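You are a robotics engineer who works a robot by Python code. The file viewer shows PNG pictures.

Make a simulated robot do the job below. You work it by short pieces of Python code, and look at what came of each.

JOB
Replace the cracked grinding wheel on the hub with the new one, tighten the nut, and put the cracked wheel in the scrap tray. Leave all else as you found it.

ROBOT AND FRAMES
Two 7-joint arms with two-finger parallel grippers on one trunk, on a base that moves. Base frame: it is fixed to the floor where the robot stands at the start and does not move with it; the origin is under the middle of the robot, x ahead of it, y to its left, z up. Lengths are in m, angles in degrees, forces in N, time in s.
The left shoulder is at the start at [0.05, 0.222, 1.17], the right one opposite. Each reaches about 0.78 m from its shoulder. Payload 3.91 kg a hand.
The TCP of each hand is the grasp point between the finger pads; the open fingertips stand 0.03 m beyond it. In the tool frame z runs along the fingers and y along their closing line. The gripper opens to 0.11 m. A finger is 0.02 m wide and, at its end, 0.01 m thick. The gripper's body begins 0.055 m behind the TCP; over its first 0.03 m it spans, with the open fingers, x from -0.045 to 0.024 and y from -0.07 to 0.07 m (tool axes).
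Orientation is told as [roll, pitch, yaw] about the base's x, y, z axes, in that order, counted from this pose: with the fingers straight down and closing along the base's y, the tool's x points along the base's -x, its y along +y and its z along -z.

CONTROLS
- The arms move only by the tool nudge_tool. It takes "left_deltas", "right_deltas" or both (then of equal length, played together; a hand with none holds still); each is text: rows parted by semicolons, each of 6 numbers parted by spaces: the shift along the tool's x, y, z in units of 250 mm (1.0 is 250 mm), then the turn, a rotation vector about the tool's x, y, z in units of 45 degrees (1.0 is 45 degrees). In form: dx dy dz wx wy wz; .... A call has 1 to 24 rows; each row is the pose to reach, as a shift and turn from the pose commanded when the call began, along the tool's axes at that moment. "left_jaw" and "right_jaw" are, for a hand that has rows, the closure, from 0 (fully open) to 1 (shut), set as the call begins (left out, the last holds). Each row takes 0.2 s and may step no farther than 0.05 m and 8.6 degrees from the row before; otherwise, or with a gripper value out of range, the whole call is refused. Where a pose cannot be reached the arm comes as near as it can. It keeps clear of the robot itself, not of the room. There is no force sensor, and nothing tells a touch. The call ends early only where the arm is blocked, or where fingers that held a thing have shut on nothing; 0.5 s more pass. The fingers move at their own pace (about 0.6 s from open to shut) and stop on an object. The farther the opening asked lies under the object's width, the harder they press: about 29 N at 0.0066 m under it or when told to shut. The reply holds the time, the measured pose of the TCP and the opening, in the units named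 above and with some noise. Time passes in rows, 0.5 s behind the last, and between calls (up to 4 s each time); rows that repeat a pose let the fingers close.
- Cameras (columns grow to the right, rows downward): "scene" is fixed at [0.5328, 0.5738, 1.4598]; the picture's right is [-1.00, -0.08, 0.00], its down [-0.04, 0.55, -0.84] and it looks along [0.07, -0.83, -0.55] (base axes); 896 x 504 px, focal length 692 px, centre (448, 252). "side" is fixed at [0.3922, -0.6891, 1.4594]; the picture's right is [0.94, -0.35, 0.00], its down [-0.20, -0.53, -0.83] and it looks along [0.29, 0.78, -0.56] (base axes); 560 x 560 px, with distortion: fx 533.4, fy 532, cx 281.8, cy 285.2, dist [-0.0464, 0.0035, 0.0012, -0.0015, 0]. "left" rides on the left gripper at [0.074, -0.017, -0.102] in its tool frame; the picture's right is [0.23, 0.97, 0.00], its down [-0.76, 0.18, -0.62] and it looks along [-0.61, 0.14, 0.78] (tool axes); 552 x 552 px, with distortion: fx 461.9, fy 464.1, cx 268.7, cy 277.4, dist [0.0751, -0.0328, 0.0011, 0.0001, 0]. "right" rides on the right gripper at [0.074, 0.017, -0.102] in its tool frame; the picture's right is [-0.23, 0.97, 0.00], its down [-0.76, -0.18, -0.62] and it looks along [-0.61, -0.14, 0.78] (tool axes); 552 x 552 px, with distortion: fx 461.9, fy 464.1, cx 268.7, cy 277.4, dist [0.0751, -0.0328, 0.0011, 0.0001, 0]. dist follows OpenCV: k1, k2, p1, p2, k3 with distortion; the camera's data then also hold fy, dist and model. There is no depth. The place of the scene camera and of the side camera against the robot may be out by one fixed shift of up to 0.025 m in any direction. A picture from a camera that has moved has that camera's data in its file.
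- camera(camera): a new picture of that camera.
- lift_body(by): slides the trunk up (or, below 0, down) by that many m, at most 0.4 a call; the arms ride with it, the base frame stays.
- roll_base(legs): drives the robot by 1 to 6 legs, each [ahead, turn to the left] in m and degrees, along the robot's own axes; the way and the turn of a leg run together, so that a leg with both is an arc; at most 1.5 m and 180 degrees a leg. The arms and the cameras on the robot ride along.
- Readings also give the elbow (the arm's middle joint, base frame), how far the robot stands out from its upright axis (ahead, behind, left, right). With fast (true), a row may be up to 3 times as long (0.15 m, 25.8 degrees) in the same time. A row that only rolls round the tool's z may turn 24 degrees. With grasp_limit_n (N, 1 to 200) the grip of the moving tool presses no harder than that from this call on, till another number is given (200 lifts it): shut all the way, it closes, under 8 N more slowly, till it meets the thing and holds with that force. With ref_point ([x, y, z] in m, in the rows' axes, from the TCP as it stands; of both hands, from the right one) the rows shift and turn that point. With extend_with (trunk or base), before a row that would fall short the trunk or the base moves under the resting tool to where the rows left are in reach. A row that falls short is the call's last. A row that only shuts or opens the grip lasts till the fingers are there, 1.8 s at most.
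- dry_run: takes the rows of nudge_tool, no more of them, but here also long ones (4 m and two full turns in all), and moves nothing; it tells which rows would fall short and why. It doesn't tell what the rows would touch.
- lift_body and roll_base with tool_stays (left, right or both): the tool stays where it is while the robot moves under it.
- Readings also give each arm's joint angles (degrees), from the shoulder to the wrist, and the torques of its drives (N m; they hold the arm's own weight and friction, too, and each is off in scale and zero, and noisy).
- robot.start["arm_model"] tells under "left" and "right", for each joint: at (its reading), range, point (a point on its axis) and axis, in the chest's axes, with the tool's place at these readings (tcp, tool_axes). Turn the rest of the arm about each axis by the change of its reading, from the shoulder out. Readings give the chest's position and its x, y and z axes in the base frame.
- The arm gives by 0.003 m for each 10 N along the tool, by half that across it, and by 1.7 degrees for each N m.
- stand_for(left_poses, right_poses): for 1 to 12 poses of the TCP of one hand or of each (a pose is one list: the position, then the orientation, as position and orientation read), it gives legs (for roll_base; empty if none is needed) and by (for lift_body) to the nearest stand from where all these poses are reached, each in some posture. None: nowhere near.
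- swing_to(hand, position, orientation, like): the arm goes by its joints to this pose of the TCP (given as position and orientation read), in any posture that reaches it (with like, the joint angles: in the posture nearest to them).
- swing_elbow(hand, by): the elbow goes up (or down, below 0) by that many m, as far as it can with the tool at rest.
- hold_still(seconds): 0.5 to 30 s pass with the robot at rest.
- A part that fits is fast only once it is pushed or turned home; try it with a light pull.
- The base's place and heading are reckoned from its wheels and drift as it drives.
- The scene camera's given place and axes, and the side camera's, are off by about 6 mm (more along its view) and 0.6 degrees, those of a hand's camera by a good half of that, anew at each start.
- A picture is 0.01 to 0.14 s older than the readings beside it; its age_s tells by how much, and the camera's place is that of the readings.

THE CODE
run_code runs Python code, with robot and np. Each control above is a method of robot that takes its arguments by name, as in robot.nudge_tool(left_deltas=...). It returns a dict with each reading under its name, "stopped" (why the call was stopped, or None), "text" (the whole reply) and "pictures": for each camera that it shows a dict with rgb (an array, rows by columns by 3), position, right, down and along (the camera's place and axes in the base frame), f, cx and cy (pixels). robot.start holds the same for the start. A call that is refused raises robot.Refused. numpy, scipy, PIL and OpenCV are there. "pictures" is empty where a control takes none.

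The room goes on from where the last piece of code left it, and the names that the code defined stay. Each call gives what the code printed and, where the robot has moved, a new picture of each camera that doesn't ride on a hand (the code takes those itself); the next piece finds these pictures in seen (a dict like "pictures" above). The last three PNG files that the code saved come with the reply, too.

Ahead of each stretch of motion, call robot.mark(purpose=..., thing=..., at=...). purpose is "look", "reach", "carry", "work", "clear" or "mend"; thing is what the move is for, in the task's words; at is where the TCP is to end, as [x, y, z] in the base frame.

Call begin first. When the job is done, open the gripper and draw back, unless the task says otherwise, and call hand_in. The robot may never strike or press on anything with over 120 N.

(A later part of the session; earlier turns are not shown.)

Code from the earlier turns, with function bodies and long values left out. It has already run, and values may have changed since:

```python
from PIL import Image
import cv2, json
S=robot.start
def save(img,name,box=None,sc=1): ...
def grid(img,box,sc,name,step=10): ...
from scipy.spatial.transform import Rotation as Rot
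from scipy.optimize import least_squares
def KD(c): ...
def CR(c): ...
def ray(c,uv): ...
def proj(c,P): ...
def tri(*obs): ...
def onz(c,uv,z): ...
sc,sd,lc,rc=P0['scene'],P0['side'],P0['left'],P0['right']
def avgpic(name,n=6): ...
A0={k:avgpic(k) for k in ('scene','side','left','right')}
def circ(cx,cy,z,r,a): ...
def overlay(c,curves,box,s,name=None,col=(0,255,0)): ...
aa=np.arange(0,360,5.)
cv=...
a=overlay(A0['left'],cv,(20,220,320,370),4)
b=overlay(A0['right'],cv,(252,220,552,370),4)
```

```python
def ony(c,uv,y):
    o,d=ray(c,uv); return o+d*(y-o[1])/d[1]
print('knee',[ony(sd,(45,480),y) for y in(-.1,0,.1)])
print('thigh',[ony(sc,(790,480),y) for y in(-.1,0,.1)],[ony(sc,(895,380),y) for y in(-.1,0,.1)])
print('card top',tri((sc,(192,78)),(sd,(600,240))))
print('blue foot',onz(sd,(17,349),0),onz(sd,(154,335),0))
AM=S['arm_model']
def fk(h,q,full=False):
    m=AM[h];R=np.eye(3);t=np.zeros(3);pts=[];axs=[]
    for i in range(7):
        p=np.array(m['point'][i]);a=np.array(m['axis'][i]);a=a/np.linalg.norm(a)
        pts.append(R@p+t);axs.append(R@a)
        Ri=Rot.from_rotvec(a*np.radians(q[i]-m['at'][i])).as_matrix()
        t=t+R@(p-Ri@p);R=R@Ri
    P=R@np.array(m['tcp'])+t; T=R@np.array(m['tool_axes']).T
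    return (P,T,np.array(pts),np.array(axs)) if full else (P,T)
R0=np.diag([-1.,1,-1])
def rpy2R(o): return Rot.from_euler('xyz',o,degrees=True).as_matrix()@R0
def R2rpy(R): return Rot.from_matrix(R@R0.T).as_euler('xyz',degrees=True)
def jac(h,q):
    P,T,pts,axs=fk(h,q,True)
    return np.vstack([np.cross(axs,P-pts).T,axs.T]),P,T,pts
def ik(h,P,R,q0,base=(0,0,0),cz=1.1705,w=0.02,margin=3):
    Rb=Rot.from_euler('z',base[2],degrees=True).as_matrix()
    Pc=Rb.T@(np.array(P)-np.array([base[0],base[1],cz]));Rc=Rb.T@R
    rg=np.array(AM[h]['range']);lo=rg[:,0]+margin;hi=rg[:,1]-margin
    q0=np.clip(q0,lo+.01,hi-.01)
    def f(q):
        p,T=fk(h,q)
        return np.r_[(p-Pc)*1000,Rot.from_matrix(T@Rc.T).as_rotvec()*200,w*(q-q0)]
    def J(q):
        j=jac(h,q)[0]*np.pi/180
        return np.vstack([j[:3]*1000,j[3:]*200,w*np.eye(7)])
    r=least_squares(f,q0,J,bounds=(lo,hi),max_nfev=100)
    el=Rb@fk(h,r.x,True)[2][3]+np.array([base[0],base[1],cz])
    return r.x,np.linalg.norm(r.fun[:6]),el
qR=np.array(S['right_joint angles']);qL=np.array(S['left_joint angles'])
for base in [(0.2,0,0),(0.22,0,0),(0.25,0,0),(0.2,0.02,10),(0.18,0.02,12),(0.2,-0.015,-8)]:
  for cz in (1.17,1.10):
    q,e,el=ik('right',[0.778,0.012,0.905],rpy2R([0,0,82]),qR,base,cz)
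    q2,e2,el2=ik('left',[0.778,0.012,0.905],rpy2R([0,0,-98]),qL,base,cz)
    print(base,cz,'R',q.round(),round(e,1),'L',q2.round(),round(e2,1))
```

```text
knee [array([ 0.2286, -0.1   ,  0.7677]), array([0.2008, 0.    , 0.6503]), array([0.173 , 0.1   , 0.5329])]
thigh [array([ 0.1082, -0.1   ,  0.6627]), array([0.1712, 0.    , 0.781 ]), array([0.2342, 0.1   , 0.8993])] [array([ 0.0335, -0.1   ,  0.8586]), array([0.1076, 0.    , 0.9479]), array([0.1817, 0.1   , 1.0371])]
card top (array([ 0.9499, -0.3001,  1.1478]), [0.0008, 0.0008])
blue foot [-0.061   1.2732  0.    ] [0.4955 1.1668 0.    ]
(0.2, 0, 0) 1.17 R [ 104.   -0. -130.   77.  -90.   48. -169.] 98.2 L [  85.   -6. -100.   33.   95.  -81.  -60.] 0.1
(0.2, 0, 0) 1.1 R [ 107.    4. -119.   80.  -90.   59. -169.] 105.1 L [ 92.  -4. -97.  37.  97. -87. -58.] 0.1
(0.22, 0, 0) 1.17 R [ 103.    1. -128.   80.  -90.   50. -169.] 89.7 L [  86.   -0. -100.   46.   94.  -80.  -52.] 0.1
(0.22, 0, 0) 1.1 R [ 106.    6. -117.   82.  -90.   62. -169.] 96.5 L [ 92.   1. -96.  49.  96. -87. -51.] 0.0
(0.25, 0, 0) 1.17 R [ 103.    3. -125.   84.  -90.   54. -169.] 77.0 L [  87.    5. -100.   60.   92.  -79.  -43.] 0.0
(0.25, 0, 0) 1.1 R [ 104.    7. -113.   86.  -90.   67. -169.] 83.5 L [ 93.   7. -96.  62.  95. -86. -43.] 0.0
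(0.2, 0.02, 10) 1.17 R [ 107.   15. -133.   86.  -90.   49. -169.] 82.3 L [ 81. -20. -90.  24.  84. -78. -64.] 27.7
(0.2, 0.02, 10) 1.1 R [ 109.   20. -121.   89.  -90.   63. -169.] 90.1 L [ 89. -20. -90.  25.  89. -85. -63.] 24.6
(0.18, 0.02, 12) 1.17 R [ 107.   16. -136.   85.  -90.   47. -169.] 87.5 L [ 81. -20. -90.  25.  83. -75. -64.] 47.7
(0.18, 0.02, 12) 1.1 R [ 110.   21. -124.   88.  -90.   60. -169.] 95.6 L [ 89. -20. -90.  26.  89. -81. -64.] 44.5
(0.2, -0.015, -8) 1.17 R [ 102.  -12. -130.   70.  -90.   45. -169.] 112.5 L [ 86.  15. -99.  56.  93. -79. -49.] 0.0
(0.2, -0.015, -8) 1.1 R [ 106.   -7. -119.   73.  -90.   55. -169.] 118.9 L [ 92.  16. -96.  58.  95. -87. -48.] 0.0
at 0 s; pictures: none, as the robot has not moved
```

```python
def Rz(a): return Rot.from_euler('z',a,degrees=True).as_matrix()
def down(yaw): return rpy2R([0,0,yaw])
def horiz(head,s=1,pitch=0):
    # fingers along heading, pitched down; s=+1: tool y up, s=-1: tool y down
    z=Rz(head)@np.array([np.cos(np.radians(pitch)),0,-np.sin(np.radians(pitch))])
    y=s*(Rz(head)@np.array([np.sin(np.radians(pitch)),0,np.cos(np.radians(pitch))]))
    return np.c_[np.cross(y,z),y,z]
def rows_of(P0_,R0_,poses):
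    out=[];prev=np.zeros(3)
    for P,R in poses:
        d=R0_.T@(np.array(P)-P0_)/0.25
        rv=Rot.from_matrix(R0_.T@R).as_rotvec();n=np.linalg.norm(rv)
        if n>1e-6:
            c=[rv*(1+2*np.pi*k/n) for k in(-1,0,1)];rv=min(c,key=lambda v:np.linalg.norm(v-prev))
        prev=rv
        out.append(' '.join('%.5f'%v for v in np.r_[d,np.degrees(rv)/45]))
    return '; '.join(out)
CMD={h:(np.array(S[h+'_position']),rpy2R(S[h+'_orientation'])) for h in('left','right')}
def emu(base,poses):
    return [(Rz(-base[2])@(np.array(P)-[base[0],base[1],0]),Rz(-base[2])@R) for P,R in poses]
def arc(d,a):
    t=np.radians(a);return (d*np.sin(t)/t,d*(1-np.cos(t))/t,a)
H=np.array([.570,-.049]);N=np.array([.596,.135])
def u(a): return np.array([np.cos(np.radians(a)),np.sin(np.radians(a))])
for leg in [(0.14,-18)]:
    b=arc(*leg);print(b)
    tests={'wrench':('left',[([.6,0,1.12],down(40)),([.775,0,1.05],down(82)),([0.778,0.012,0.905],down(82)),([.7,0.05,1.05],down(20)),([*(H+.13*u(135)),1.0],down(-45)),([*(H+.13*u(90)),1.0],down(-90)),([*(H+.13*u(180)),1.0],down(0))]),
     'nutR':('right',[([*H,1.1],down(-20)),([*H,0.99],down(-20))]),
     'old+':('right',[([*(H-.12*u(15)),1.05],horiz(15,1,45)),([*(H-.11*u(15)),.94],horiz(15,1)),([*(H-.062*u(15)),.94],horiz(15,1))]),
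     'old-':('right',[([*(H-.12*u(15)),1.05],horiz(15,-1,45)),([*(H-.11*u(15)),.94],horiz(15,-1)),([*(H-.062*u(15)),.94],horiz(15,-1))]),
     'new+':('left',[([*(N-.12*u(-20)),1.05],horiz(-20,1,45)),([*(N-.11*u(-20)),.905],horiz(-20,1)),([*(N-.062*u(-20)),.905],horiz(-20,1)),([*(H-.062*u(-35)),1.0],horiz(-35,1)),([*(H-.062*u(-35)),.94],horiz(-35,1))]),
     'new-':('left',[([*(N-.12*u(-20)),1.05],horiz(-20,-1,45)),([*(N-.11*u(-20)),.905],horiz(-20,-1)),([*(N-.062*u(-20)),.905],horiz(-20,-1)),([*(H-.062*u(-35)),1.0],horiz(-35,-1)),([*(H-.062*u(-35)),.94],horiz(-35,-1))])}
    for k,(h,ps) in tests.items():
        try: print(k,robot.dry_run(**{h+'_deltas':rows_of(*CMD[h],emu(b,ps))})['text'])
        except robot.Refused as e: print(k,'refused',e)
```

```text
(np.float64(0.13770843003168523), np.float64(-0.021810872618539052), -18)
wrench every row is in reach
nutR every row is in reach
old+ right hand would fall short: row 2, 3 (row 2: the arm would meet the robot's body; short by 0.061 m and 26.0 degrees; the last pose is in reach with the trunk moved by -0.05 m; with extend_with the robot looks for a place from which the rows are in reach)
old- right hand would fall short: row 2, 3 (row 2: the arm would meet the robot's body; short by 0.05 m and 25.0 degrees; another posture of the arm reaches the last pose; with extend_with the robot looks for a place from which the rows are in reach)
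new+ left hand would fall short: row 1, 2, 3, 4, 5 (row 1: joint 4 at its end (1 is at the shoulder); short by 0.119 m and 54.0 degrees; another posture of the arm reaches the last pose; with extend_with the robot looks for a place from which the rows are in reach)
new- left hand would fall short: row 1, 2, 3, 4, 5 (row 1: joint 4 at its end (1 is at the shoulder); short by 0.124 m and 53.0 degrees; another posture of the arm reaches the last pose; with extend_with the robot looks for a place from which the rows are in reach)
at 0 s; pictures: scene, side
```

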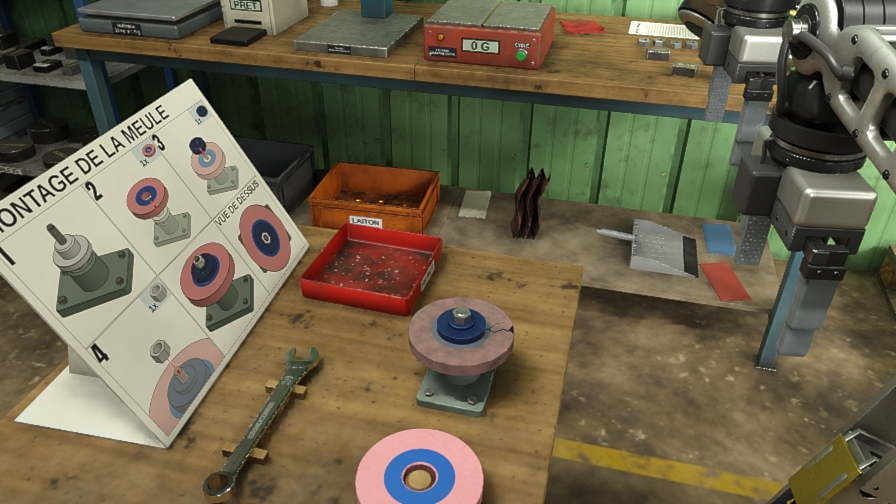

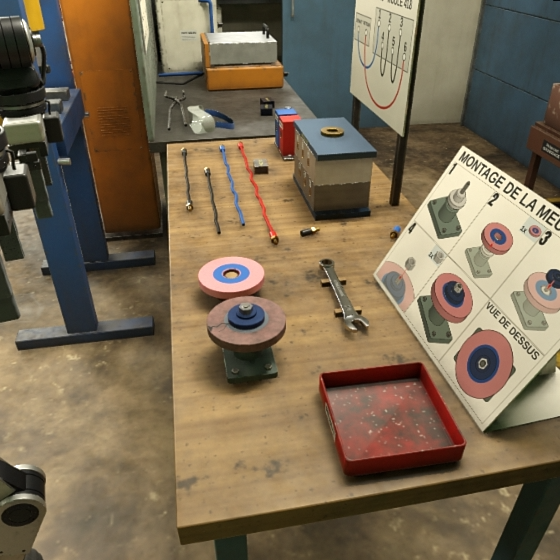

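```python
from scipy.spatial.transform import Slerp
def lerp(A,B,n):
    s=Slerp([0,1],Rot.from_matrix([A[1],B[1]]))
    return [(np.array(A[0])*(1-t)+np.array(B[0])*t,s(t).as_matrix()) for t in np.arange(1,n+1)/n]
def dry(h,ps,b=None):
    if b is not None: ps=emu(b,ps)
    try: return robot.dry_run(**{h+'_deltas':rows_of(*CMD[h],ps)})['text'][:230]
    except robot.Refused as e: return 'refused '+str(e)
for leg in [(0.14,-18),(0.17,-10),(0.115,-25)]:
    b=arc(*leg);print(np.array(b))
    print('wr',dry('left',[([.6,0,1.12],down(40)),([.775,0,1.05],down(82)),([0.778,0.005,0.903],down(82))],b))
    for hd,hd2 in((-20,-35),(-30,-50)):
        A=([.775,0,1.0],down(82));B=([*(N-.10*u(hd)),.93],horiz(hd,-1))
        ps=[([.6,0,1.12],down(40)),A]+lerp(A,B,5)+[([*(N-.1*u(hd)),.905],horiz(hd,-1)),([*(N-.062*u(hd)),.905],horiz(hd,-1)),([*(N-.062*u(hd)),.93],horiz(hd,-1)),([*((H+N)/2-.062*u(hd2)),.99],horiz(hd2,-1)),([*(H-.062*u(hd2)),.99],horiz(hd2,-1)),([*(H-.062*u(hd2)),.94],horiz(hd2,-1))]
        print('new',hd,dry('left',ps,b))
    for hd in(10,25,40):
      for s in (1,-1):
        A=([.5,-.2,1.0],down(-80 if s==1 else 20));B=([*(H-.10*u(hd)),.95],horiz(hd,s))
        ps=[A]+lerp(A,B,5)+[([*(H-.062*u(hd)),.94],horiz(hd,s)),([*(H-.062*u(hd)),.99],horiz(hd,s))]
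        print('old',hd,s,dry('right',ps,b))
```

```text
[  0.1377  -0.0218 -18.    ]
wr every row is in reach
new -20 left hand would fall short: row 6, 7, 12 (row 6: joint 4, 7 at its end (1 is at the shoulder); short by 0.045 m and 13.0 degrees; another posture of the arm reaches the last pose; with extend_with the robot looks for a place from 
new -30 left hand would fall short: row 6 (row 6: joint 7 at its end (1 is at the shoulder); short by 0.062 m and 19.0 degrees; another posture of the arm reaches the last pose; with extend_with the robot looks for a place from which the 
old 10 1 right hand would fall short: row 5, 6, 7, 8 (row 5: the arm would meet the robot's body; short by 0.009 m and 5.0 degrees; another posture of the arm reaches the last pose; with extend_with the robot looks for a place from which t
old 10 -1 right hand would fall short: row 6, 7, 8 (row 6: joint 2, 5 at its end (1 is at the shoulder); short by 0.017 m and 14.0 degrees; another posture of the arm reaches the last pose; with extend_with the robot looks for a place from 
old 25 1 right hand would fall short: row 5, 6, 7, 8 (row 5: joint 5 at its end (1 is at the shoulder); short by 0.023 m and 18.0 degrees; another posture of the arm reaches the last pose; with extend_with the robot looks for a place from 
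old 25 -1 right hand would fall short: row 5, 6, 7, 8 (row 5: the arm would meet the robot's body; short by 0.01 m and 11.0 degrees; another posture of the arm reaches the last pose; with extend_with the robot looks for a place from which t
old 40 1 every row is in reach
old 40 -1 right hand would fall short: row 4, 5, 6, 7, 8 (row 4: joint 5 at its end (1 is at the shoulder); short by 0.004 m and 5.0 degrees; another posture of the arm reaches the last pose; with extend_with the robot looks for a place fro
[  0.1691  -0.0148 -10.    ]
wr every row is in reach
new -20 left hand would fall short: row 6, 7, 11 (row 6: joint 4, 7 at its end (1 is at the shoulder); short by 0.045 m and 13.0 degrees; another posture of the arm reaches the last pose; with extend_with the robot looks for a place from 
new -30 every row is in reach
old 10 1 right hand would fall short: row 4, 5, 6, 7, 8 (row 4: joint 4 at its end (1 is at the shoulder); short by 0.029 m and 20.0 degrees; another posture of the arm reaches the last pose; with extend_with the robot looks for a place fr
old 10 -1 right hand would fall short: row 6, 7, 8 (row 6: joint 2, 6 at its end (1 is at the shoulder); short by 0.027 m and 21.0 degrees; another posture of the arm reaches the last pose; with extend_with the robot looks for a place from 
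old 25 1 right hand would fall short: row 4, 5, 6, 7, 8 (row 4: joint 4 at its end (1 is at the shoulder); short by 0.025 m and 21.0 degrees; another posture of the arm reaches the last pose; with extend_with the robot looks for a place fr
old 25 -1 right hand would fall short: row 4, 5, 6, 7, 8 (row 4: joint 4 at its end (1 is at the shoulder); short by 0.021 m and 22.0 degrees; another posture of the arm reaches the last pose; with extend_with the robot looks for a place fr
old 40 1 right hand would fall short: row 4, 5, 6 (row 4: joint 4 at its end (1 is at the shoulder); short by 0.016 m and 16.0 degrees; another posture of the arm reaches the last pose; with extend_with the robot looks for a place from whi
old 40 -1 right hand would fall short: row 3, 4, 5, 6, 7, 8 (row 3: joint 4 at its end (1 is at the shoulder); short by 0.003 m and 3.0 degrees; another posture of the arm reaches the last pose; with extend_with the robot looks for a place 
[  0.1114  -0.0247 -25.    ]
wr every row is in reach
new -20 left hand would fall short: row 5, 6, 7 (row 5: joint 7 at its end (1 is at the shoulder); short by 0.019 m and 5.0 degrees; another posture of the arm reaches the last pose; with extend_with the robot looks for a place from which
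new -30 left hand would fall short: row 6, 7, 8, 9, 10, 11, 12, 13 (row 6: joint 3, 7 at its end (1 is at the shoulder); short by 0.027 m and 9.0 degrees; another posture of the arm reaches the last pose; with extend_with the robot looks 
old 10 1 right hand would fall short: row 5, 6, 7, 8 (row 5: joint 5 at its end (1 is at the shoulder); short by 0.02 m and 13.0 degrees; another posture of the arm reaches the last pose; with extend_with the robot looks for a place from w
old 10 -1 right hand would fall short: row 2, 3, 4, 5, 6, 7, 8 (row 2: the arm would meet the other arm; short by 0.009 m and 7.0 degrees; another posture of the arm reaches the last pose; with extend_with the robot looks for a place from w
old 25 1 right hand would fall short: row 5, 6, 7, 8 (row 5: joint 5 at its end (1 is at the shoulder); short by 0.018 m and 14.0 degrees; another posture of the arm reaches the last pose; with extend_with the robot looks for a place from 
old 25 -1 right hand would fall short: row 2, 3, 4, 5, 6, 7, 8 (row 2: the arm would meet the other arm; short by 0.006 m and 6.0 degrees; another posture of the arm reaches the last pose; with extend_with the robot looks for a place from w
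old 40 1 every row is in reach
old 40 -1 right hand would fall short: row 3, 4, 5, 6, 7, 8 (row 3: the arm would meet the other arm; short by 0.017 m and 23.0 degrees; another posture of the arm reaches the last pose; with extend_with the robot looks for a place from whi
at 0 s; pictures: scene, side
```

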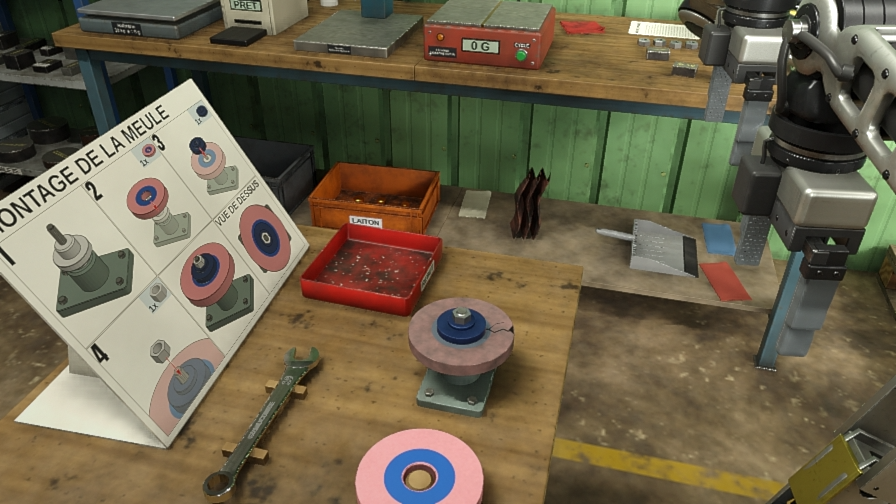

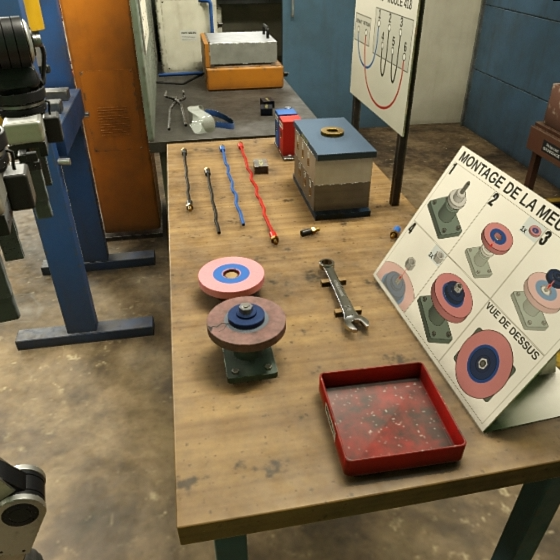

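```python
rng=np.random.default_rng(0)
def marg(h,q):
    rg=np.array(AM[h]['range']);return np.minimum(q-rg[:,0],rg[:,1]-q).min()
def sols(h,P,R,base,cz,n=25):
    rg=np.array(AM[h]['range']);out=[]
    for _ in range(n):
        q,e,el=ik(h,P,R,rng.uniform(rg[:,0],rg[:,1]),base,cz,w=0.003,margin=0.5)
        if e<0.5: out.append((marg(h,q),q,el))
    return sorted(out,key=lambda t:-t[0])
b=arc(0.135,-18)
for cz in(1.17,1.23):
    print('cz',cz)
    print('wr',ik('left',[0.778,0.008,0.903],down(82),qL,b,cz)[0].round())
    for nm,h,C,z,hd,s in [('old','right',H,.94,20,1),('old','right',H,.94,20,-1),('new','left',N,.905,-25,-1),('new','left',N,.905,-25,1),('hub','left',H,.94,-40,-1),('hub','left',H,.99,-40,-1),('hub','left',H,.94,-40,1)]:
        so=sols(h,[*(C-.08*u(hd)),z],horiz(hd,s),b,cz)
        for m,q,el in so[:3]: print(nm,hd,s,z,round(m),q.round(),el.round(2))
```

```text
cz 1.17
wr [  86.   21. -101.   43.   97.  -79.  121.]
old 20 1 0.94 24 [ 27.  28. -81. 120. 126.  47.  -8.] [ 0.19 -0.4   0.93]
old 20 1 0.94 24 [  64.   21. -119.  120.  133.   75.   18.] [ 0.32 -0.41  1.04]
old 20 1 0.94 20 [  71.   17. -127.  120.  136.   81.   24.] [ 0.35 -0.4   1.07]
old 20 -1 0.94 24 [ -4.  15. -50. 120. -38. -22. -48.] [ 0.09 -0.3   0.88]
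old 20 -1 0.94 24 [ 36.  28. -91. 120. -54. -54.  -2.] [ 0.22 -0.41  0.95]
old 20 -1 0.94 24 [ 37.  28. -92. 120. -53. -55.  -1.] [ 0.23 -0.42  0.95]
new -25 -1 0.905 16 [-49.  13.  17. 128. -34.  15. 144.] [0.07 0.31 0.97]
new -25 -1 0.905 16 [-42.  -6.  27. 128. 107. -32.  -4.] [0.07 0.21 0.94]
new -25 -1 0.905 16 [-43.  -4.  25. 128. 110. -29.  -6.] [0.07 0.22 0.94]
new -25 1 0.905 16 [-44.  74. -24. 128. -90. -60.  44.] [0.29 0.46 1.09]
new -25 1 0.905 16 [-16.  81. -56. 128. -86. -69.  44.] [0.33 0.45 1.11]
new -25 1 0.905 16 [ 16.  83. -90. 128. -84. -74.  45.] [0.35 0.45 1.11]
hub -40 -1 0.94 9 [-34.  21. -14. 135. -12.  -7. 111.] [0.15 0.32 0.93]
hub -40 -1 0.94 9 [-36.  14. -10. 135.  40.  -9.  56.] [0.13 0.29 0.92]
hub -40 -1 0.94 9 [-37.  -3.  -2. 135.  69. -24.  19.] [0.09 0.21 0.92]
hub -40 1 0.94 9 [ -35.   17.  -11.  135.   20.   -7. -103.] [0.14 0.3  0.92]
hub -40 1 0.94 9 [-34.  21. -13. 135. -11.  -7. -70.] [0.15 0.32 0.93]
hub -40 1 0.94 9 [-31.  29. -18. 135. -53. -12. -24.] [0.18 0.35 0.94]
cz 1.23
wr [  79.   17. -102.   34.   96.  -73.  117.]
old 20 1 0.94 34 [ -7.  14. -49. 110. 113.  13. -20.] [ 0.07 -0.29  0.94]
old 20 1 0.94 34 [ 29.  27. -90. 110. 114.  49.   9.] [ 0.2  -0.4   0.99]
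old 20 1 0.94 34 [ 36.  27. -98. 110. 116.  54.  12.] [ 0.23 -0.41  1.01]
old 20 -1 0.94 34 [  3.  21. -60. 110. -72. -24.  -6.] [ 0.11 -0.34  0.95]
old 20 -1 0.94 34 [  0.  19. -57. 110. -71. -22.  -9.] [ 0.1  -0.33  0.94]
old 20 -1 0.94 34 [ 11.  24. -69. 110. -71. -32.  -1.] [ 0.14 -0.37  0.96]
new -25 -1 0.905 29 [-36.  62. -30. 115.  80.  54.  50.] [0.26 0.44 1.1 ]
new -25 -1 0.905 29 [-24.  68. -46. 115.  85.  62.  49.] [0.3  0.44 1.11]
new -25 -1 0.905 29 [ -29.   66.  -40.  115.  -97.  -60. -131.] [0.28 0.44 1.11]
new -25 1 0.905 29 [ -3.  72. -72. 115. -90. -71.  48.] [0.34 0.44 1.12]
new -25 1 0.905 29 [  1.  73. -76. 115. -89. -72.  48.] [0.34 0.44 1.12]
new -25 1 0.905 29 [ 12.  73. -88. 115. -87. -75.  49.] [0.36 0.43 1.13]
hub -40 -1 0.94 21 [-34.  17. -13. 123. -12.   5. 109.] [0.14 0.3  0.98]
hub -40 -1 0.94 21 [-33.  21. -16. 123.  32.   6.  66.] [0.15 0.31 0.99]
hub -40 -1 0.94 21 [-27.  34. -27. 123.  79.  18.  26.] [0.2  0.36 1.  ]
hub -40 -1 0.99 11 [-27.  39. -26. 133. 107.  21.   0.] [0.22 0.37 1.01]
hub -40 -1 0.99 11 [-26.  40. -28. 133. 107.  23.   2.] [0.22 0.38 1.01]
hub -40 -1 0.99 11 [-17.  49. -39. 133. 105.  33.   8.] [0.27 0.4  1.03]
hub -40 1 0.94 21 [-36.   8.  -7. 123. -70.  12. -19.] [0.11 0.26 0.98]
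hub -40 1 0.94 21 [ -8.  51. -53. 123. -87. -41.  23.] [0.3  0.39 1.03]
hub -40 1 0.94 21 [ -4.  53. -59. 123. -85. -44.  23.] [0.32 0.39 1.04]
at 0 s; pictures: none, as the robot has not moved
```

```python
LOG=[]
def show(r,hs=('left','right')):
    print('t',r.get('clock'),'stopped:',r['stopped'])
    for h in hs: print(h,r[h+'_position'],r[h+'_orientation'],'gap',r[h+'_finger_gap'],'\n  q',r[h+'_joint angles'],'tq',r[h+'_joint torques'])
robot.mark(purpose='reach',thing='wrench',at=[0.778,0.01,0.905])
r=robot.lift_body(by=0.06);LOG.append(r);print(r['text'])
r=robot.roll_base(legs=[[0.135,-18]]);LOG.append(r);print(r['text'])
A1={k:avgpic(k,3) for k in ('scene','side','left','right')}
save(np.hstack([A1['left']['rgb'],A1['right']['rgb']]),'a.png')
for h in('left','right'): print(A1[h]['position'],A1[h]['along'],A1[h]['sd'])
```

```text
clock: 1.3
left_position: [0.3259, 0.1044, 1.2046]
left_orientation: [0.0, 0.0, 0.0]
left_finger_gap: 0.1099
left_joint angles: [112.6, 36.4, -80.9, 116.8, 116.9, -101.1, 84.5]
left_joint torques: [11.61, -0.93, 5.44, -2.6, 0.14, -0.05, 0.03]
left_elbow: [0.2812, 0.3844, 1.3324]
right_position: [0.2975, -0.1673, 1.2286]
right_orientation: [0.0, 0.0, 0.0]
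right_finger_gap: 0.1102
right_joint angles: [102.4, 45.6, -61.5, 122.7, -60.1, 115.0, -93.8]
right_joint torques: [9.49, -2.78, 3.09, -2.65, 0.06, 0.26, 0.01]
right_elbow: [0.2629, -0.4221, 1.2882]
trunk travel left (down, up): [-0.472, 0.01]
robot x, y, heading: [-0.0023, -0.0007, 0.0]
stands out: [0.371, 0.293, 0.445, 0.492]
chest position: [0.0007, 0.0017, 1.2316]
chest axes: [[1.0, 0.0, -0.0002], [0.0, 1.0, 0.0], [0.0002, 0.0, 1.0]]
clock: 3.0
left_position: [0.4745, -0.0228, 1.2049]
left_orientation: [0.0, 0.0, -18.3]
left_finger_gap: 0.1099
left_joint angles: [112.7, 36.4, -80.9, 116.8, 117.0, -101.1, 84.6]
left_joint torques: [11.54, -0.87, 5.17, -2.48, 0.02, 0.02, 0.06]
left_elbow: [0.5196, 0.2572, 1.3315]
right_position: [0.364, -0.2722, 1.2291]
right_orientation: [0.1, 0.1, -18.3]
right_finger_gap: 0.1102
right_joint angles: [102.5, 45.5, -61.5, 122.7, -60.0, 115.1, -93.6]
right_joint torques: [9.46, -2.59, 2.83, -2.46, -0.05, 0.15, 0.01]
right_elbow: [0.2525, -0.5032, 1.2867]
trunk travel left (down, up): [-0.473, 0.01]
robot x, y, heading: [0.1292, -0.0213, -18.3]
stands out: [0.37, 0.293, 0.444, 0.491]
chest position: [0.1326, -0.0209, 1.2313]
chest axes: [[0.9496, -0.3134, -0.0004], [0.3134, 0.9496, 0.0003], [0.0003, -0.0004, 1.0]]
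[ 0.3985 -0.0177  1.3075] [ 0.6205 -0.0556 -0.7822] [0. 0. 0.]
[ 0.2991 -0.2334  1.3293] [ 0.5306 -0.3243 -0.7831] [0. 0. 0.]
at 3 s; pictures: scene, side, a.png
```

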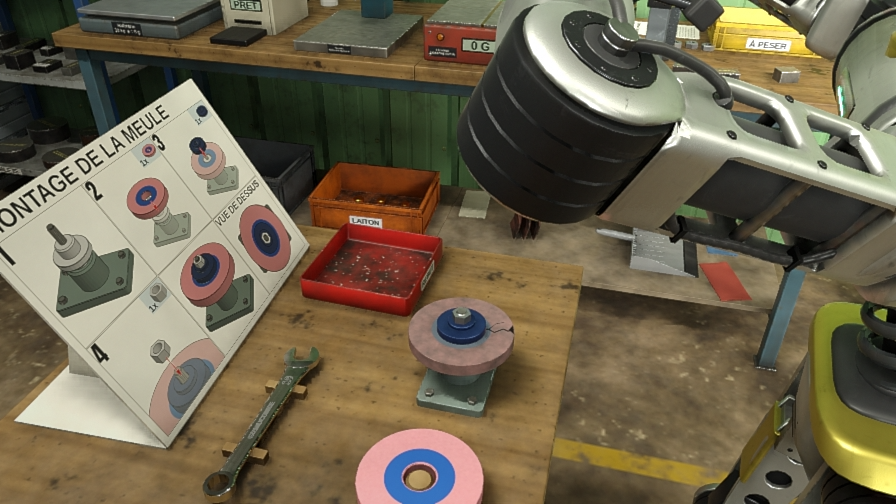

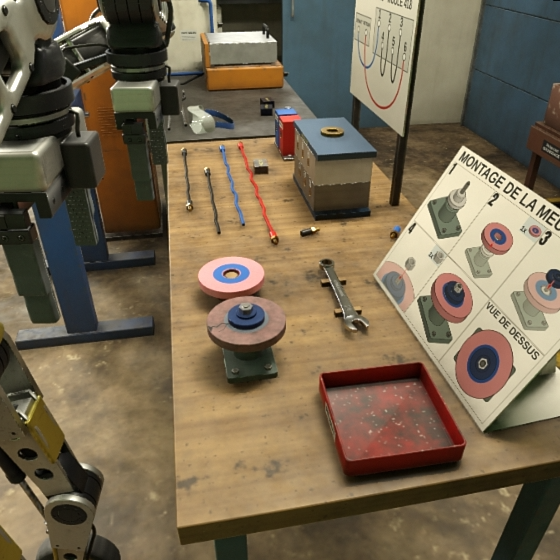

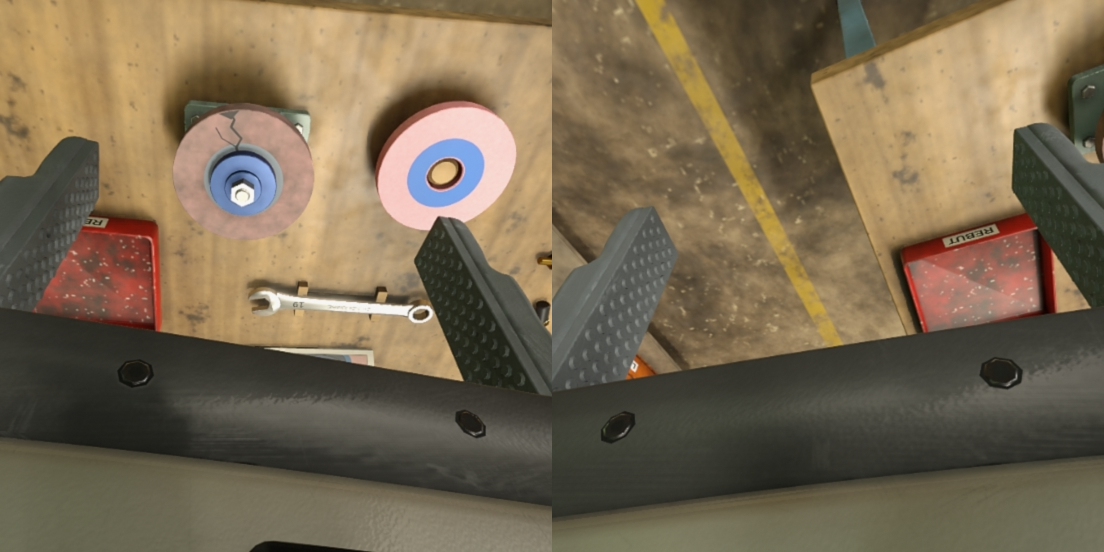

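```python
l1=A1['left']
grid(l1['rgb'],(160,90,330,250),6,'a.png')
grid(l1['rgb'],(235,265,445,340),6,'b.png')
print('nut',tri((sc,(461.3,310.5)),(sd,(245.2,304.7)),(l1,(242,194.5))), onz(l1,(242,194.5),.974))
print('ring',tri((sc,(218,482)),(sd,(326.3,261.3)),(l1,(420.5,314))), onz(l1,(420.5,314),.894))
print('new',onz(l1,(445.5,173.5),.913))
for h in('left','right'):
    ps=[Rz(-x['robot x, y, heading'][2])@(np.array(x[h+'_position'])-[*x['robot x, y, heading'][:2],0])+[0,0,dz] for x,dz in((S,.06),(LOG[0],0),(LOG[1],0))]
    b=LOG[1]['robot x, y, heading']
    CMD[h]=(Rz(b[2])@np.mean(ps,0)+[b[0],b[1],0],down(b[2]));print(np.array(ps),CMD[h][0])
BASE=(0.1320,-0.0212,-18.3)
from scipy.interpolate import PchipInterpolator
def dense(h,wps,start=None,blend=0.03,n=200):
    # polyline through wps with rounded corners; orientation slerped along
    pts=[start or CMD[h]]+list(wps)
    P=[np.array(pts[0][0],float)];Q=[pts[0][1]]
    for a,b in zip(pts[:-1],pts[1:]):
        L=max(np.linalg.norm(np.array(b[0])-a[0]),Rot.from_matrix(a[1].T@b[1]).magnitude()*0.25,1e-4)
        for p,R in lerp(a,b,max(2,int(L/0.001))): P.append(p);Q.append(R)
    P=np.array(P);q=Rot.from_matrix(Q).as_quat()
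    for i in range(1,len(q)):
        if q[i]@q[i-1]<0:q[i]*=-1
    k=min(int(blend/0.001),len(P)-1)
    if k>1 and len(pts)>2:
        w=np.hanning(2*k+1);w/=w.sum()
        def sm(X):
            E=np.vstack([2*X[0]-X[k:0:-1],X,2*X[-1]-X[-2:-k-2:-1]])
            return np.array([np.convolve(E[:,j],w,'valid') for j in range(X.shape[1])]).T
        P=sm(P);q=sm(q)
    return P,Rot.from_quat(q)
def cost(D,v,w):
    P,Q=D
    return np.r_[0,np.cumsum(np.maximum(np.linalg.norm(np.diff(P,axis=0),axis=1)/v,np.degrees((Q[:-1].inv()*Q[1:]).magnitude())/w)+1e-9)]
def prof(n):
    v=np.minimum(1,np.minimum((np.arange(n)+1)/2.,(n-np.arange(n))/3.));return v
def nrows(c):
    n=1
    while prof(n).sum()<c: n+=1
    return n
def sample(D,n,v,w):
    c=cost(D,v,w);s=np.cumsum(prof(n));s=np.minimum(s/s[-1]*c[-1],c[-1])
    sl=Slerp(c,D[1])
    return [(np.array([np.interp(t,c,D[0][:,j]) for j in range(3)]),sl(t).as_matrix()) for t in s]
def plan(v=0.04,w=8.2,blend=0.03,n=None,**hw):
    Ds={h:dense(h,x,blend=blend) for h,x in hw.items()}
    n=n or max(nrows(cost(D,v,w)[-1]) for D in Ds.values())
    return {h:sample(D,n,v,w) for h,D in Ds.items()}
def check(pl):
    n=len(next(iter(pl.values())));idx=np.unique(np.round(np.linspace(0,n-1,min(n,24))).astype(int))
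    try: t=robot.dry_run(**{h+'_deltas':rows_of(*CMD[h],[p[i] for i in idx]) for h,p in pl.items()})['text']
    except robot.Refused as e: t='refused '+str(e)
    return '%d rows: %s'%(n,t)
def run(pl,gap={},quiet=False,**kw):
    n=len(next(iter(pl.values())));k=-(-n//24);m=-(-n//k)
    for i in range(0,n,m):
        a={h+'_deltas':rows_of(*CMD[h],p[i:i+m]) for h,p in pl.items()}
        if i==0: a.update({h+'_jaw':float(np.clip(1-g/0.11,0,1)) for h,g in gap.items()})
        r=robot.nudge_tool(**a,**kw)
        for h,p in pl.items(): CMD[h]=p[i:i+m][-1]
        r['cmd']=dict(CMD);LOG.append(r)
        if r['stopped']: print('STOPPED',r['text']);break
    if not quiet: rep(r,pl.keys())
    return r
def err(r,h):
    P,R=r['cmd'][h]
    return (np.array(r[h+'_position'])-P)*1000,np.degrees(Rot.from_matrix(rpy2R(r[h+'_orientation'])@R.T).as_rotvec())
def rep(r,hs):
    for h in hs:
        e=err(r,h)
        print(h,'t',r['clock'],r[h+'_position'],r[h+'_orientation'],'gap',r[h+'_finger_gap'],'err mm',e[0].round(1),'deg',e[1].round(2),'cz',r['chest position'][2],'\n   q',r[h+'_joint angles'],'tq',r[h+'_joint torques'],'el',r[h+'_elbow'])
RING=np.array([.7974,.1444]);WD=80.5
pl=plan(left=[([*(RING-.105*u(WD)),.99],down(WD))],right=[([.48,-.27,1.2],down(-100)),([.56,-.26,1.13],down(-180))])
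print(check(pl))
```

```text
nut (array([ 0.571 , -0.0514,  0.9757]), [0.0043, 0.002, 0.0053]) [ 0.5764 -0.0552  0.974 ]
ring (array([0.7985, 0.1382, 0.8931]), [0.0045, 0.005, 0.0071]) [0.799  0.1309 0.894 ]
new [0.6051 0.1265 0.913 ]
[[0.3277 0.1051 1.2059]
 [0.3282 0.1051 1.2046]
 [0.3283 0.107  1.2049]] [ 0.4739 -0.0239  1.2051]
[[ 0.3001 -0.1672  1.2279]
 [ 0.2998 -0.1666  1.2286]
 [ 0.3017 -0.1645  1.2291]] [ 0.3624 -0.2734  1.2285]
22 rows: every row is in reach
at 3 s; pictures: scene, side, a.png, b.png
```

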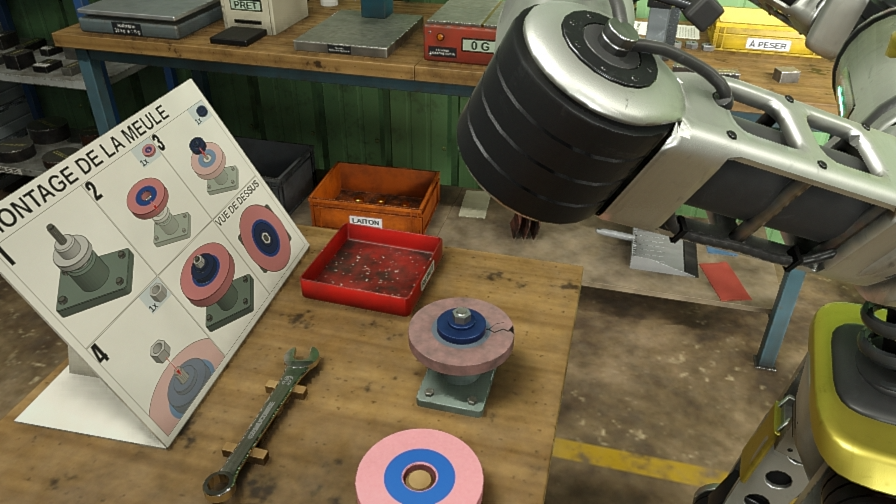

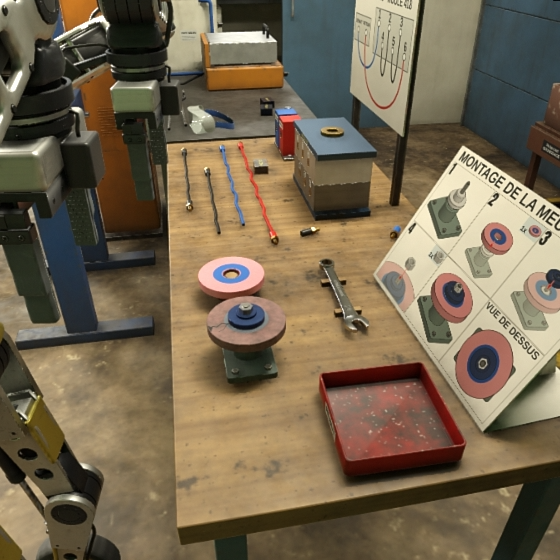

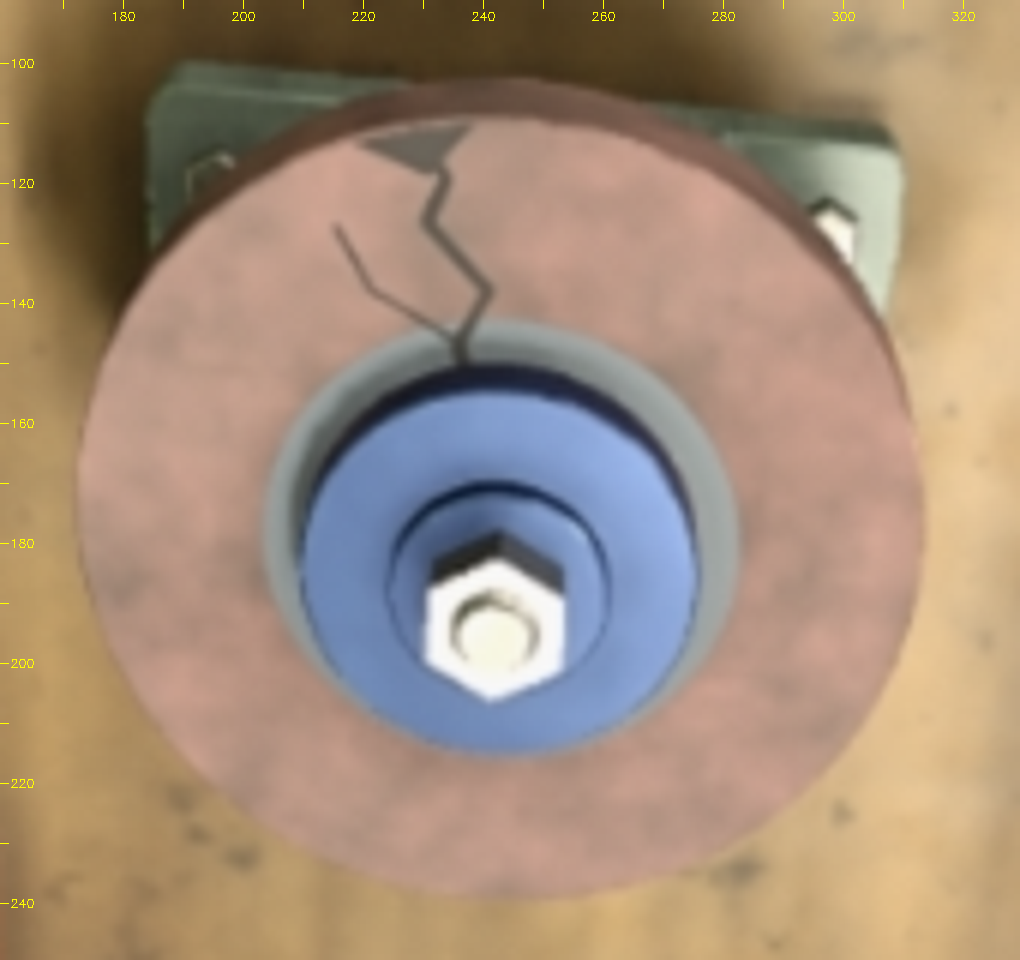

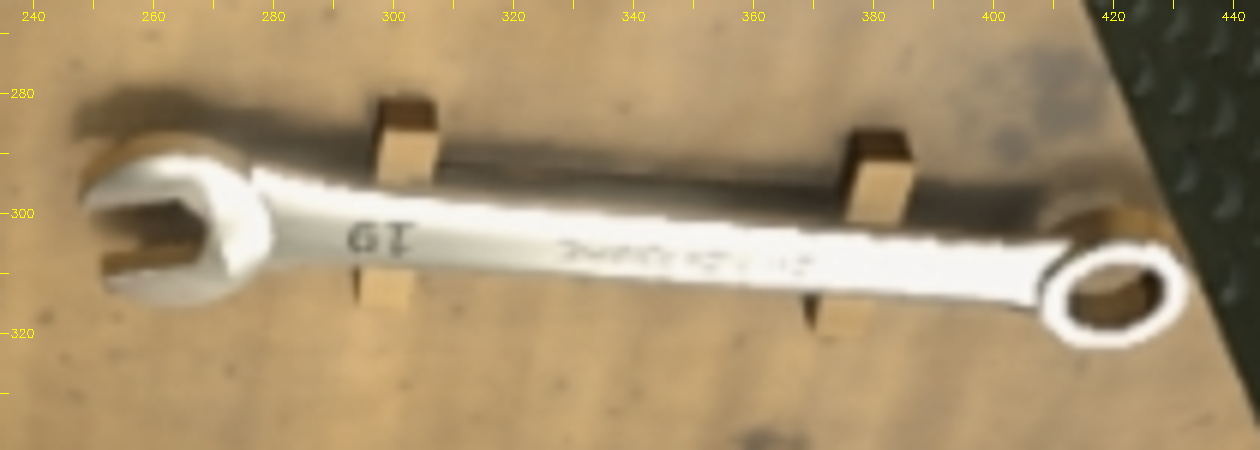

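```python
RING=np.array([.800,.133]);WD=80.3
pl=plan(left=[([*(RING-.105*u(WD)),.99],down(WD))],right=[([.47,-.27,1.19],down(-108)),([.57,-.26,1.13],down(-197))])
print(check(pl))
robot.mark(purpose='reach',thing='wrench',at=[0.778,0.003,0.905])
r=run(pl,gap={'left':0.065,'right':0.075})
PICS={'l0':A0['left'],'r0':A0['right'],'l1':A1['left'],'r1':A1['right']}
def snap(tag,cams=('left','right','scene','side'),n=3):
    for k in cams:
        c=avgpic(k,n);c['log']=len(LOG)-1
        if k in CMD: c['cmd']=CMD[k]
        PICS[{'left':'l','right':'r','scene':'c','side':'s'}[k]+str(tag)]=c
snap(2)
save(np.hstack([PICS['l2']['rgb'],PICS['r2']['rgb']]),'a.png',sc=1.5)
```

```text
24 rows: every row is in reach
left t 8.3 [0.7828, 0.0298, 0.9902] [-0.2, -0.2, 80.5] gap 0.0653 err mm [0.5 0.3 0.2] deg [ 0.16 -0.23  0.2 ] cz 1.2313 
   q [87.5, 25.9, -97.2, 46.7, 94.0, -82.3, 119.5] tq [17.53, -0.75, 4.51, -0.62, -0.03, 0.1, 0.03] el [0.5465, 0.1902, 1.2167]
right t 8.3 [0.5709, -0.2596, 1.1294] [-0.3, -0.3, 162.8] gap 0.0751 err mm [ 0.9  0.4 -0.6] deg [ 0.37  0.2  -0.2 ] cz 1.2313 
   q [112.2, 22.2, -106.4, 81.5, -68.2, 86.0, 54.4] tq [13.29, -0.75, 3.8, -2.15, -0.2, 0.05, 0.06] el [0.3324, -0.4202, 1.3298]
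at 8 s; pictures: scene, side, a.png
```

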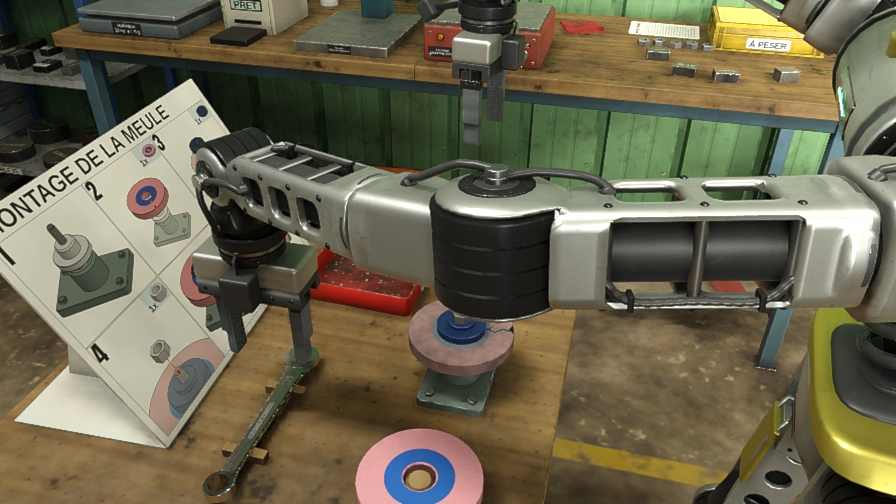

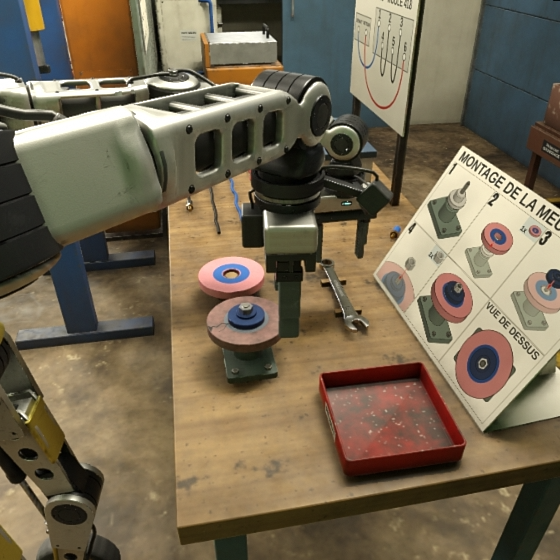

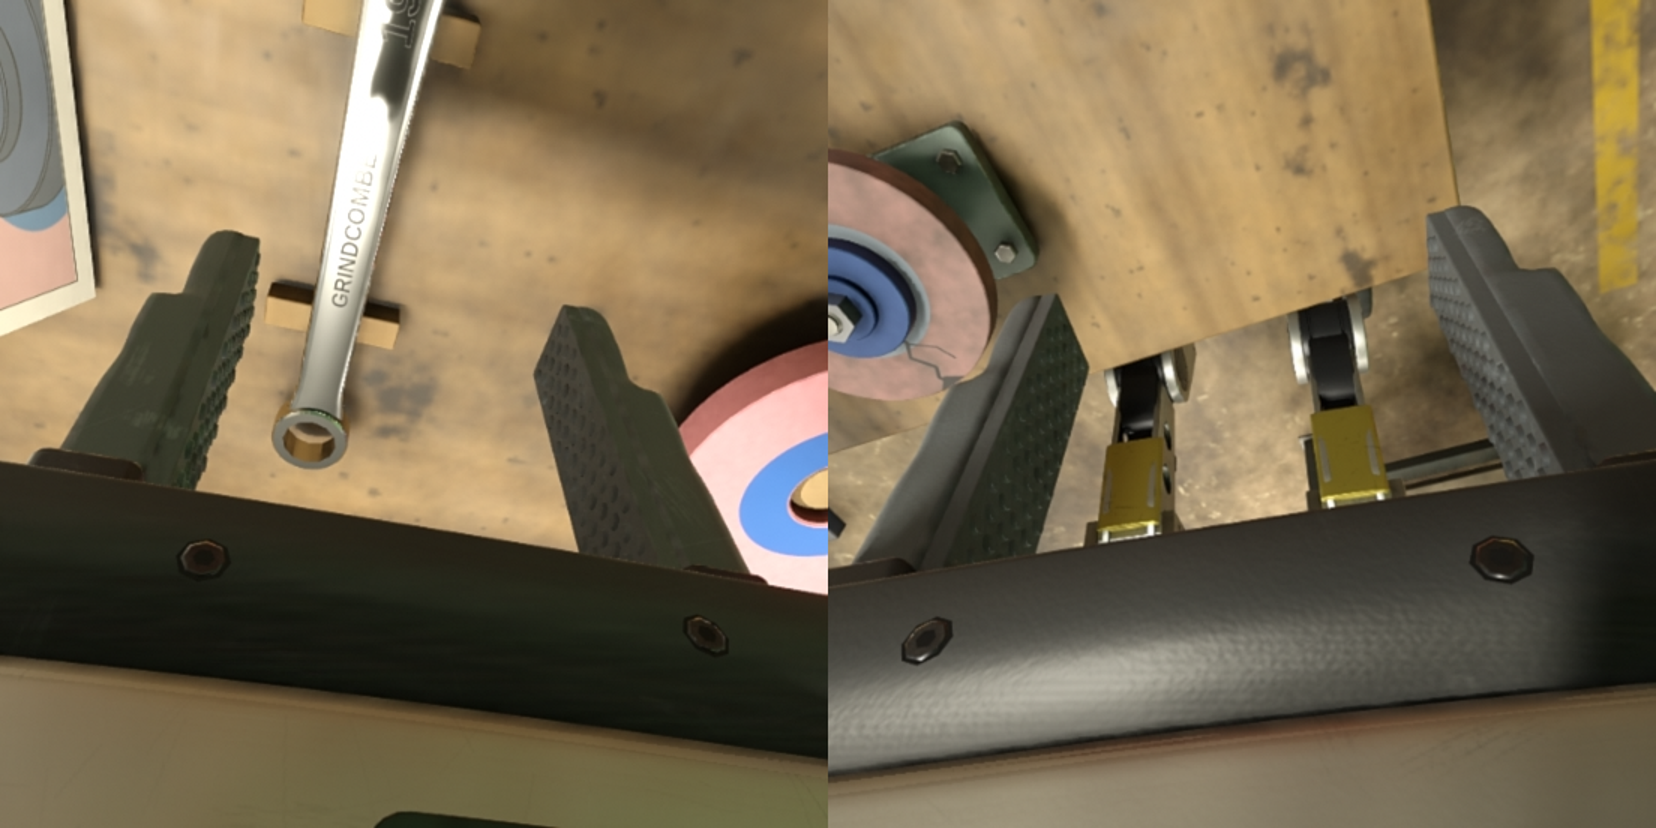

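```python
l2=PICS['l2']
def ortho(c,ctr,half,z,res=0.0005,yaw=0):
    n=int(2*half/res);g=(np.arange(n)+.5)*res-half
    X,Y=np.meshgrid(g,-g);ca,sa=u(yaw)
    P=np.c_[(ctr[0]+ca*X-sa*Y).ravel(),(ctr[1]+sa*X+ca*Y).ravel(),np.full(n*n,z)]
    uv=fproj(c,P).astype(np.float32)
    return cv2.remap(c['rgb'],uv[:,0].reshape(n,n),uv[:,1].reshape(n,n),cv2.INTER_CUBIC)
def fproj(c,P,pose=None):
    o,R=pose if pose is not None else (np.array(c['position']),CR(c))
    q=(np.atleast_2d(P)-o)@R;x=q[:,0]/q[:,2];y=q[:,1]/q[:,2];D=c.get('dist',np.zeros(5))
    r2=np.minimum(x*x+y*y,1.2);k=1+D[0]*r2+D[1]*r2*r2
    xd=x*k+2*D[2]*x*y+D[3]*(r2+2*x*x);yd=y*k+D[2]*(r2+2*y*y)+2*D[3]*x*y
    o_=np.c_[c['f']*xd+c['cx']-.5,c.get('fy',c['f'])*yd+c['cy']-.5];o_[q[:,2]<=0.01]=-9999
    return o_
a=grid(l2['rgb'],(170,255,250,325),10,'a.png')
save(np.hstack([ortho(l2,RING,.025,.894,.0001,WD-90),ortho(A0['scene'],(.7974,.1444),.025,.894,.0001,WD-90)]),'b.png')
ims=[ortho(c,(.64,-.03),.3,.868,.001) for c in (A0['scene'],A0['side'],PICS['l1'],l2,PICS['r1'],PICS['r2'])]
save(np.vstack([np.hstack(ims[:3]),np.hstack(ims[3:])]),'c.png')
for k,h in(('l2','left'),('r2','right')):
    c=PICS[k];P,R=c['cmd'];print(R.T@(c['position']-P),R.T@CR(c)); 
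    R=rpy2R(r[h+'_orientation']);print(R.T@(c['position']-r[h+'_position']))
```

```text
[ 0.0736 -0.0165 -0.1019] [[ 0.229  -0.76   -0.6082]
 [ 0.9734  0.1803  0.1412]
 [ 0.0023 -0.6244  0.7811]]
[ 0.0736 -0.0162 -0.1019]
[ 0.0759  0.016  -0.1009] [[-0.2291 -0.7585 -0.6101]
 [ 0.9734 -0.1766 -0.146 ]
 [ 0.003  -0.6273  0.7787]]
[ 0.0747  0.0159 -0.102 ]
at 8 s; pictures: a.png, b.png, c.png
```

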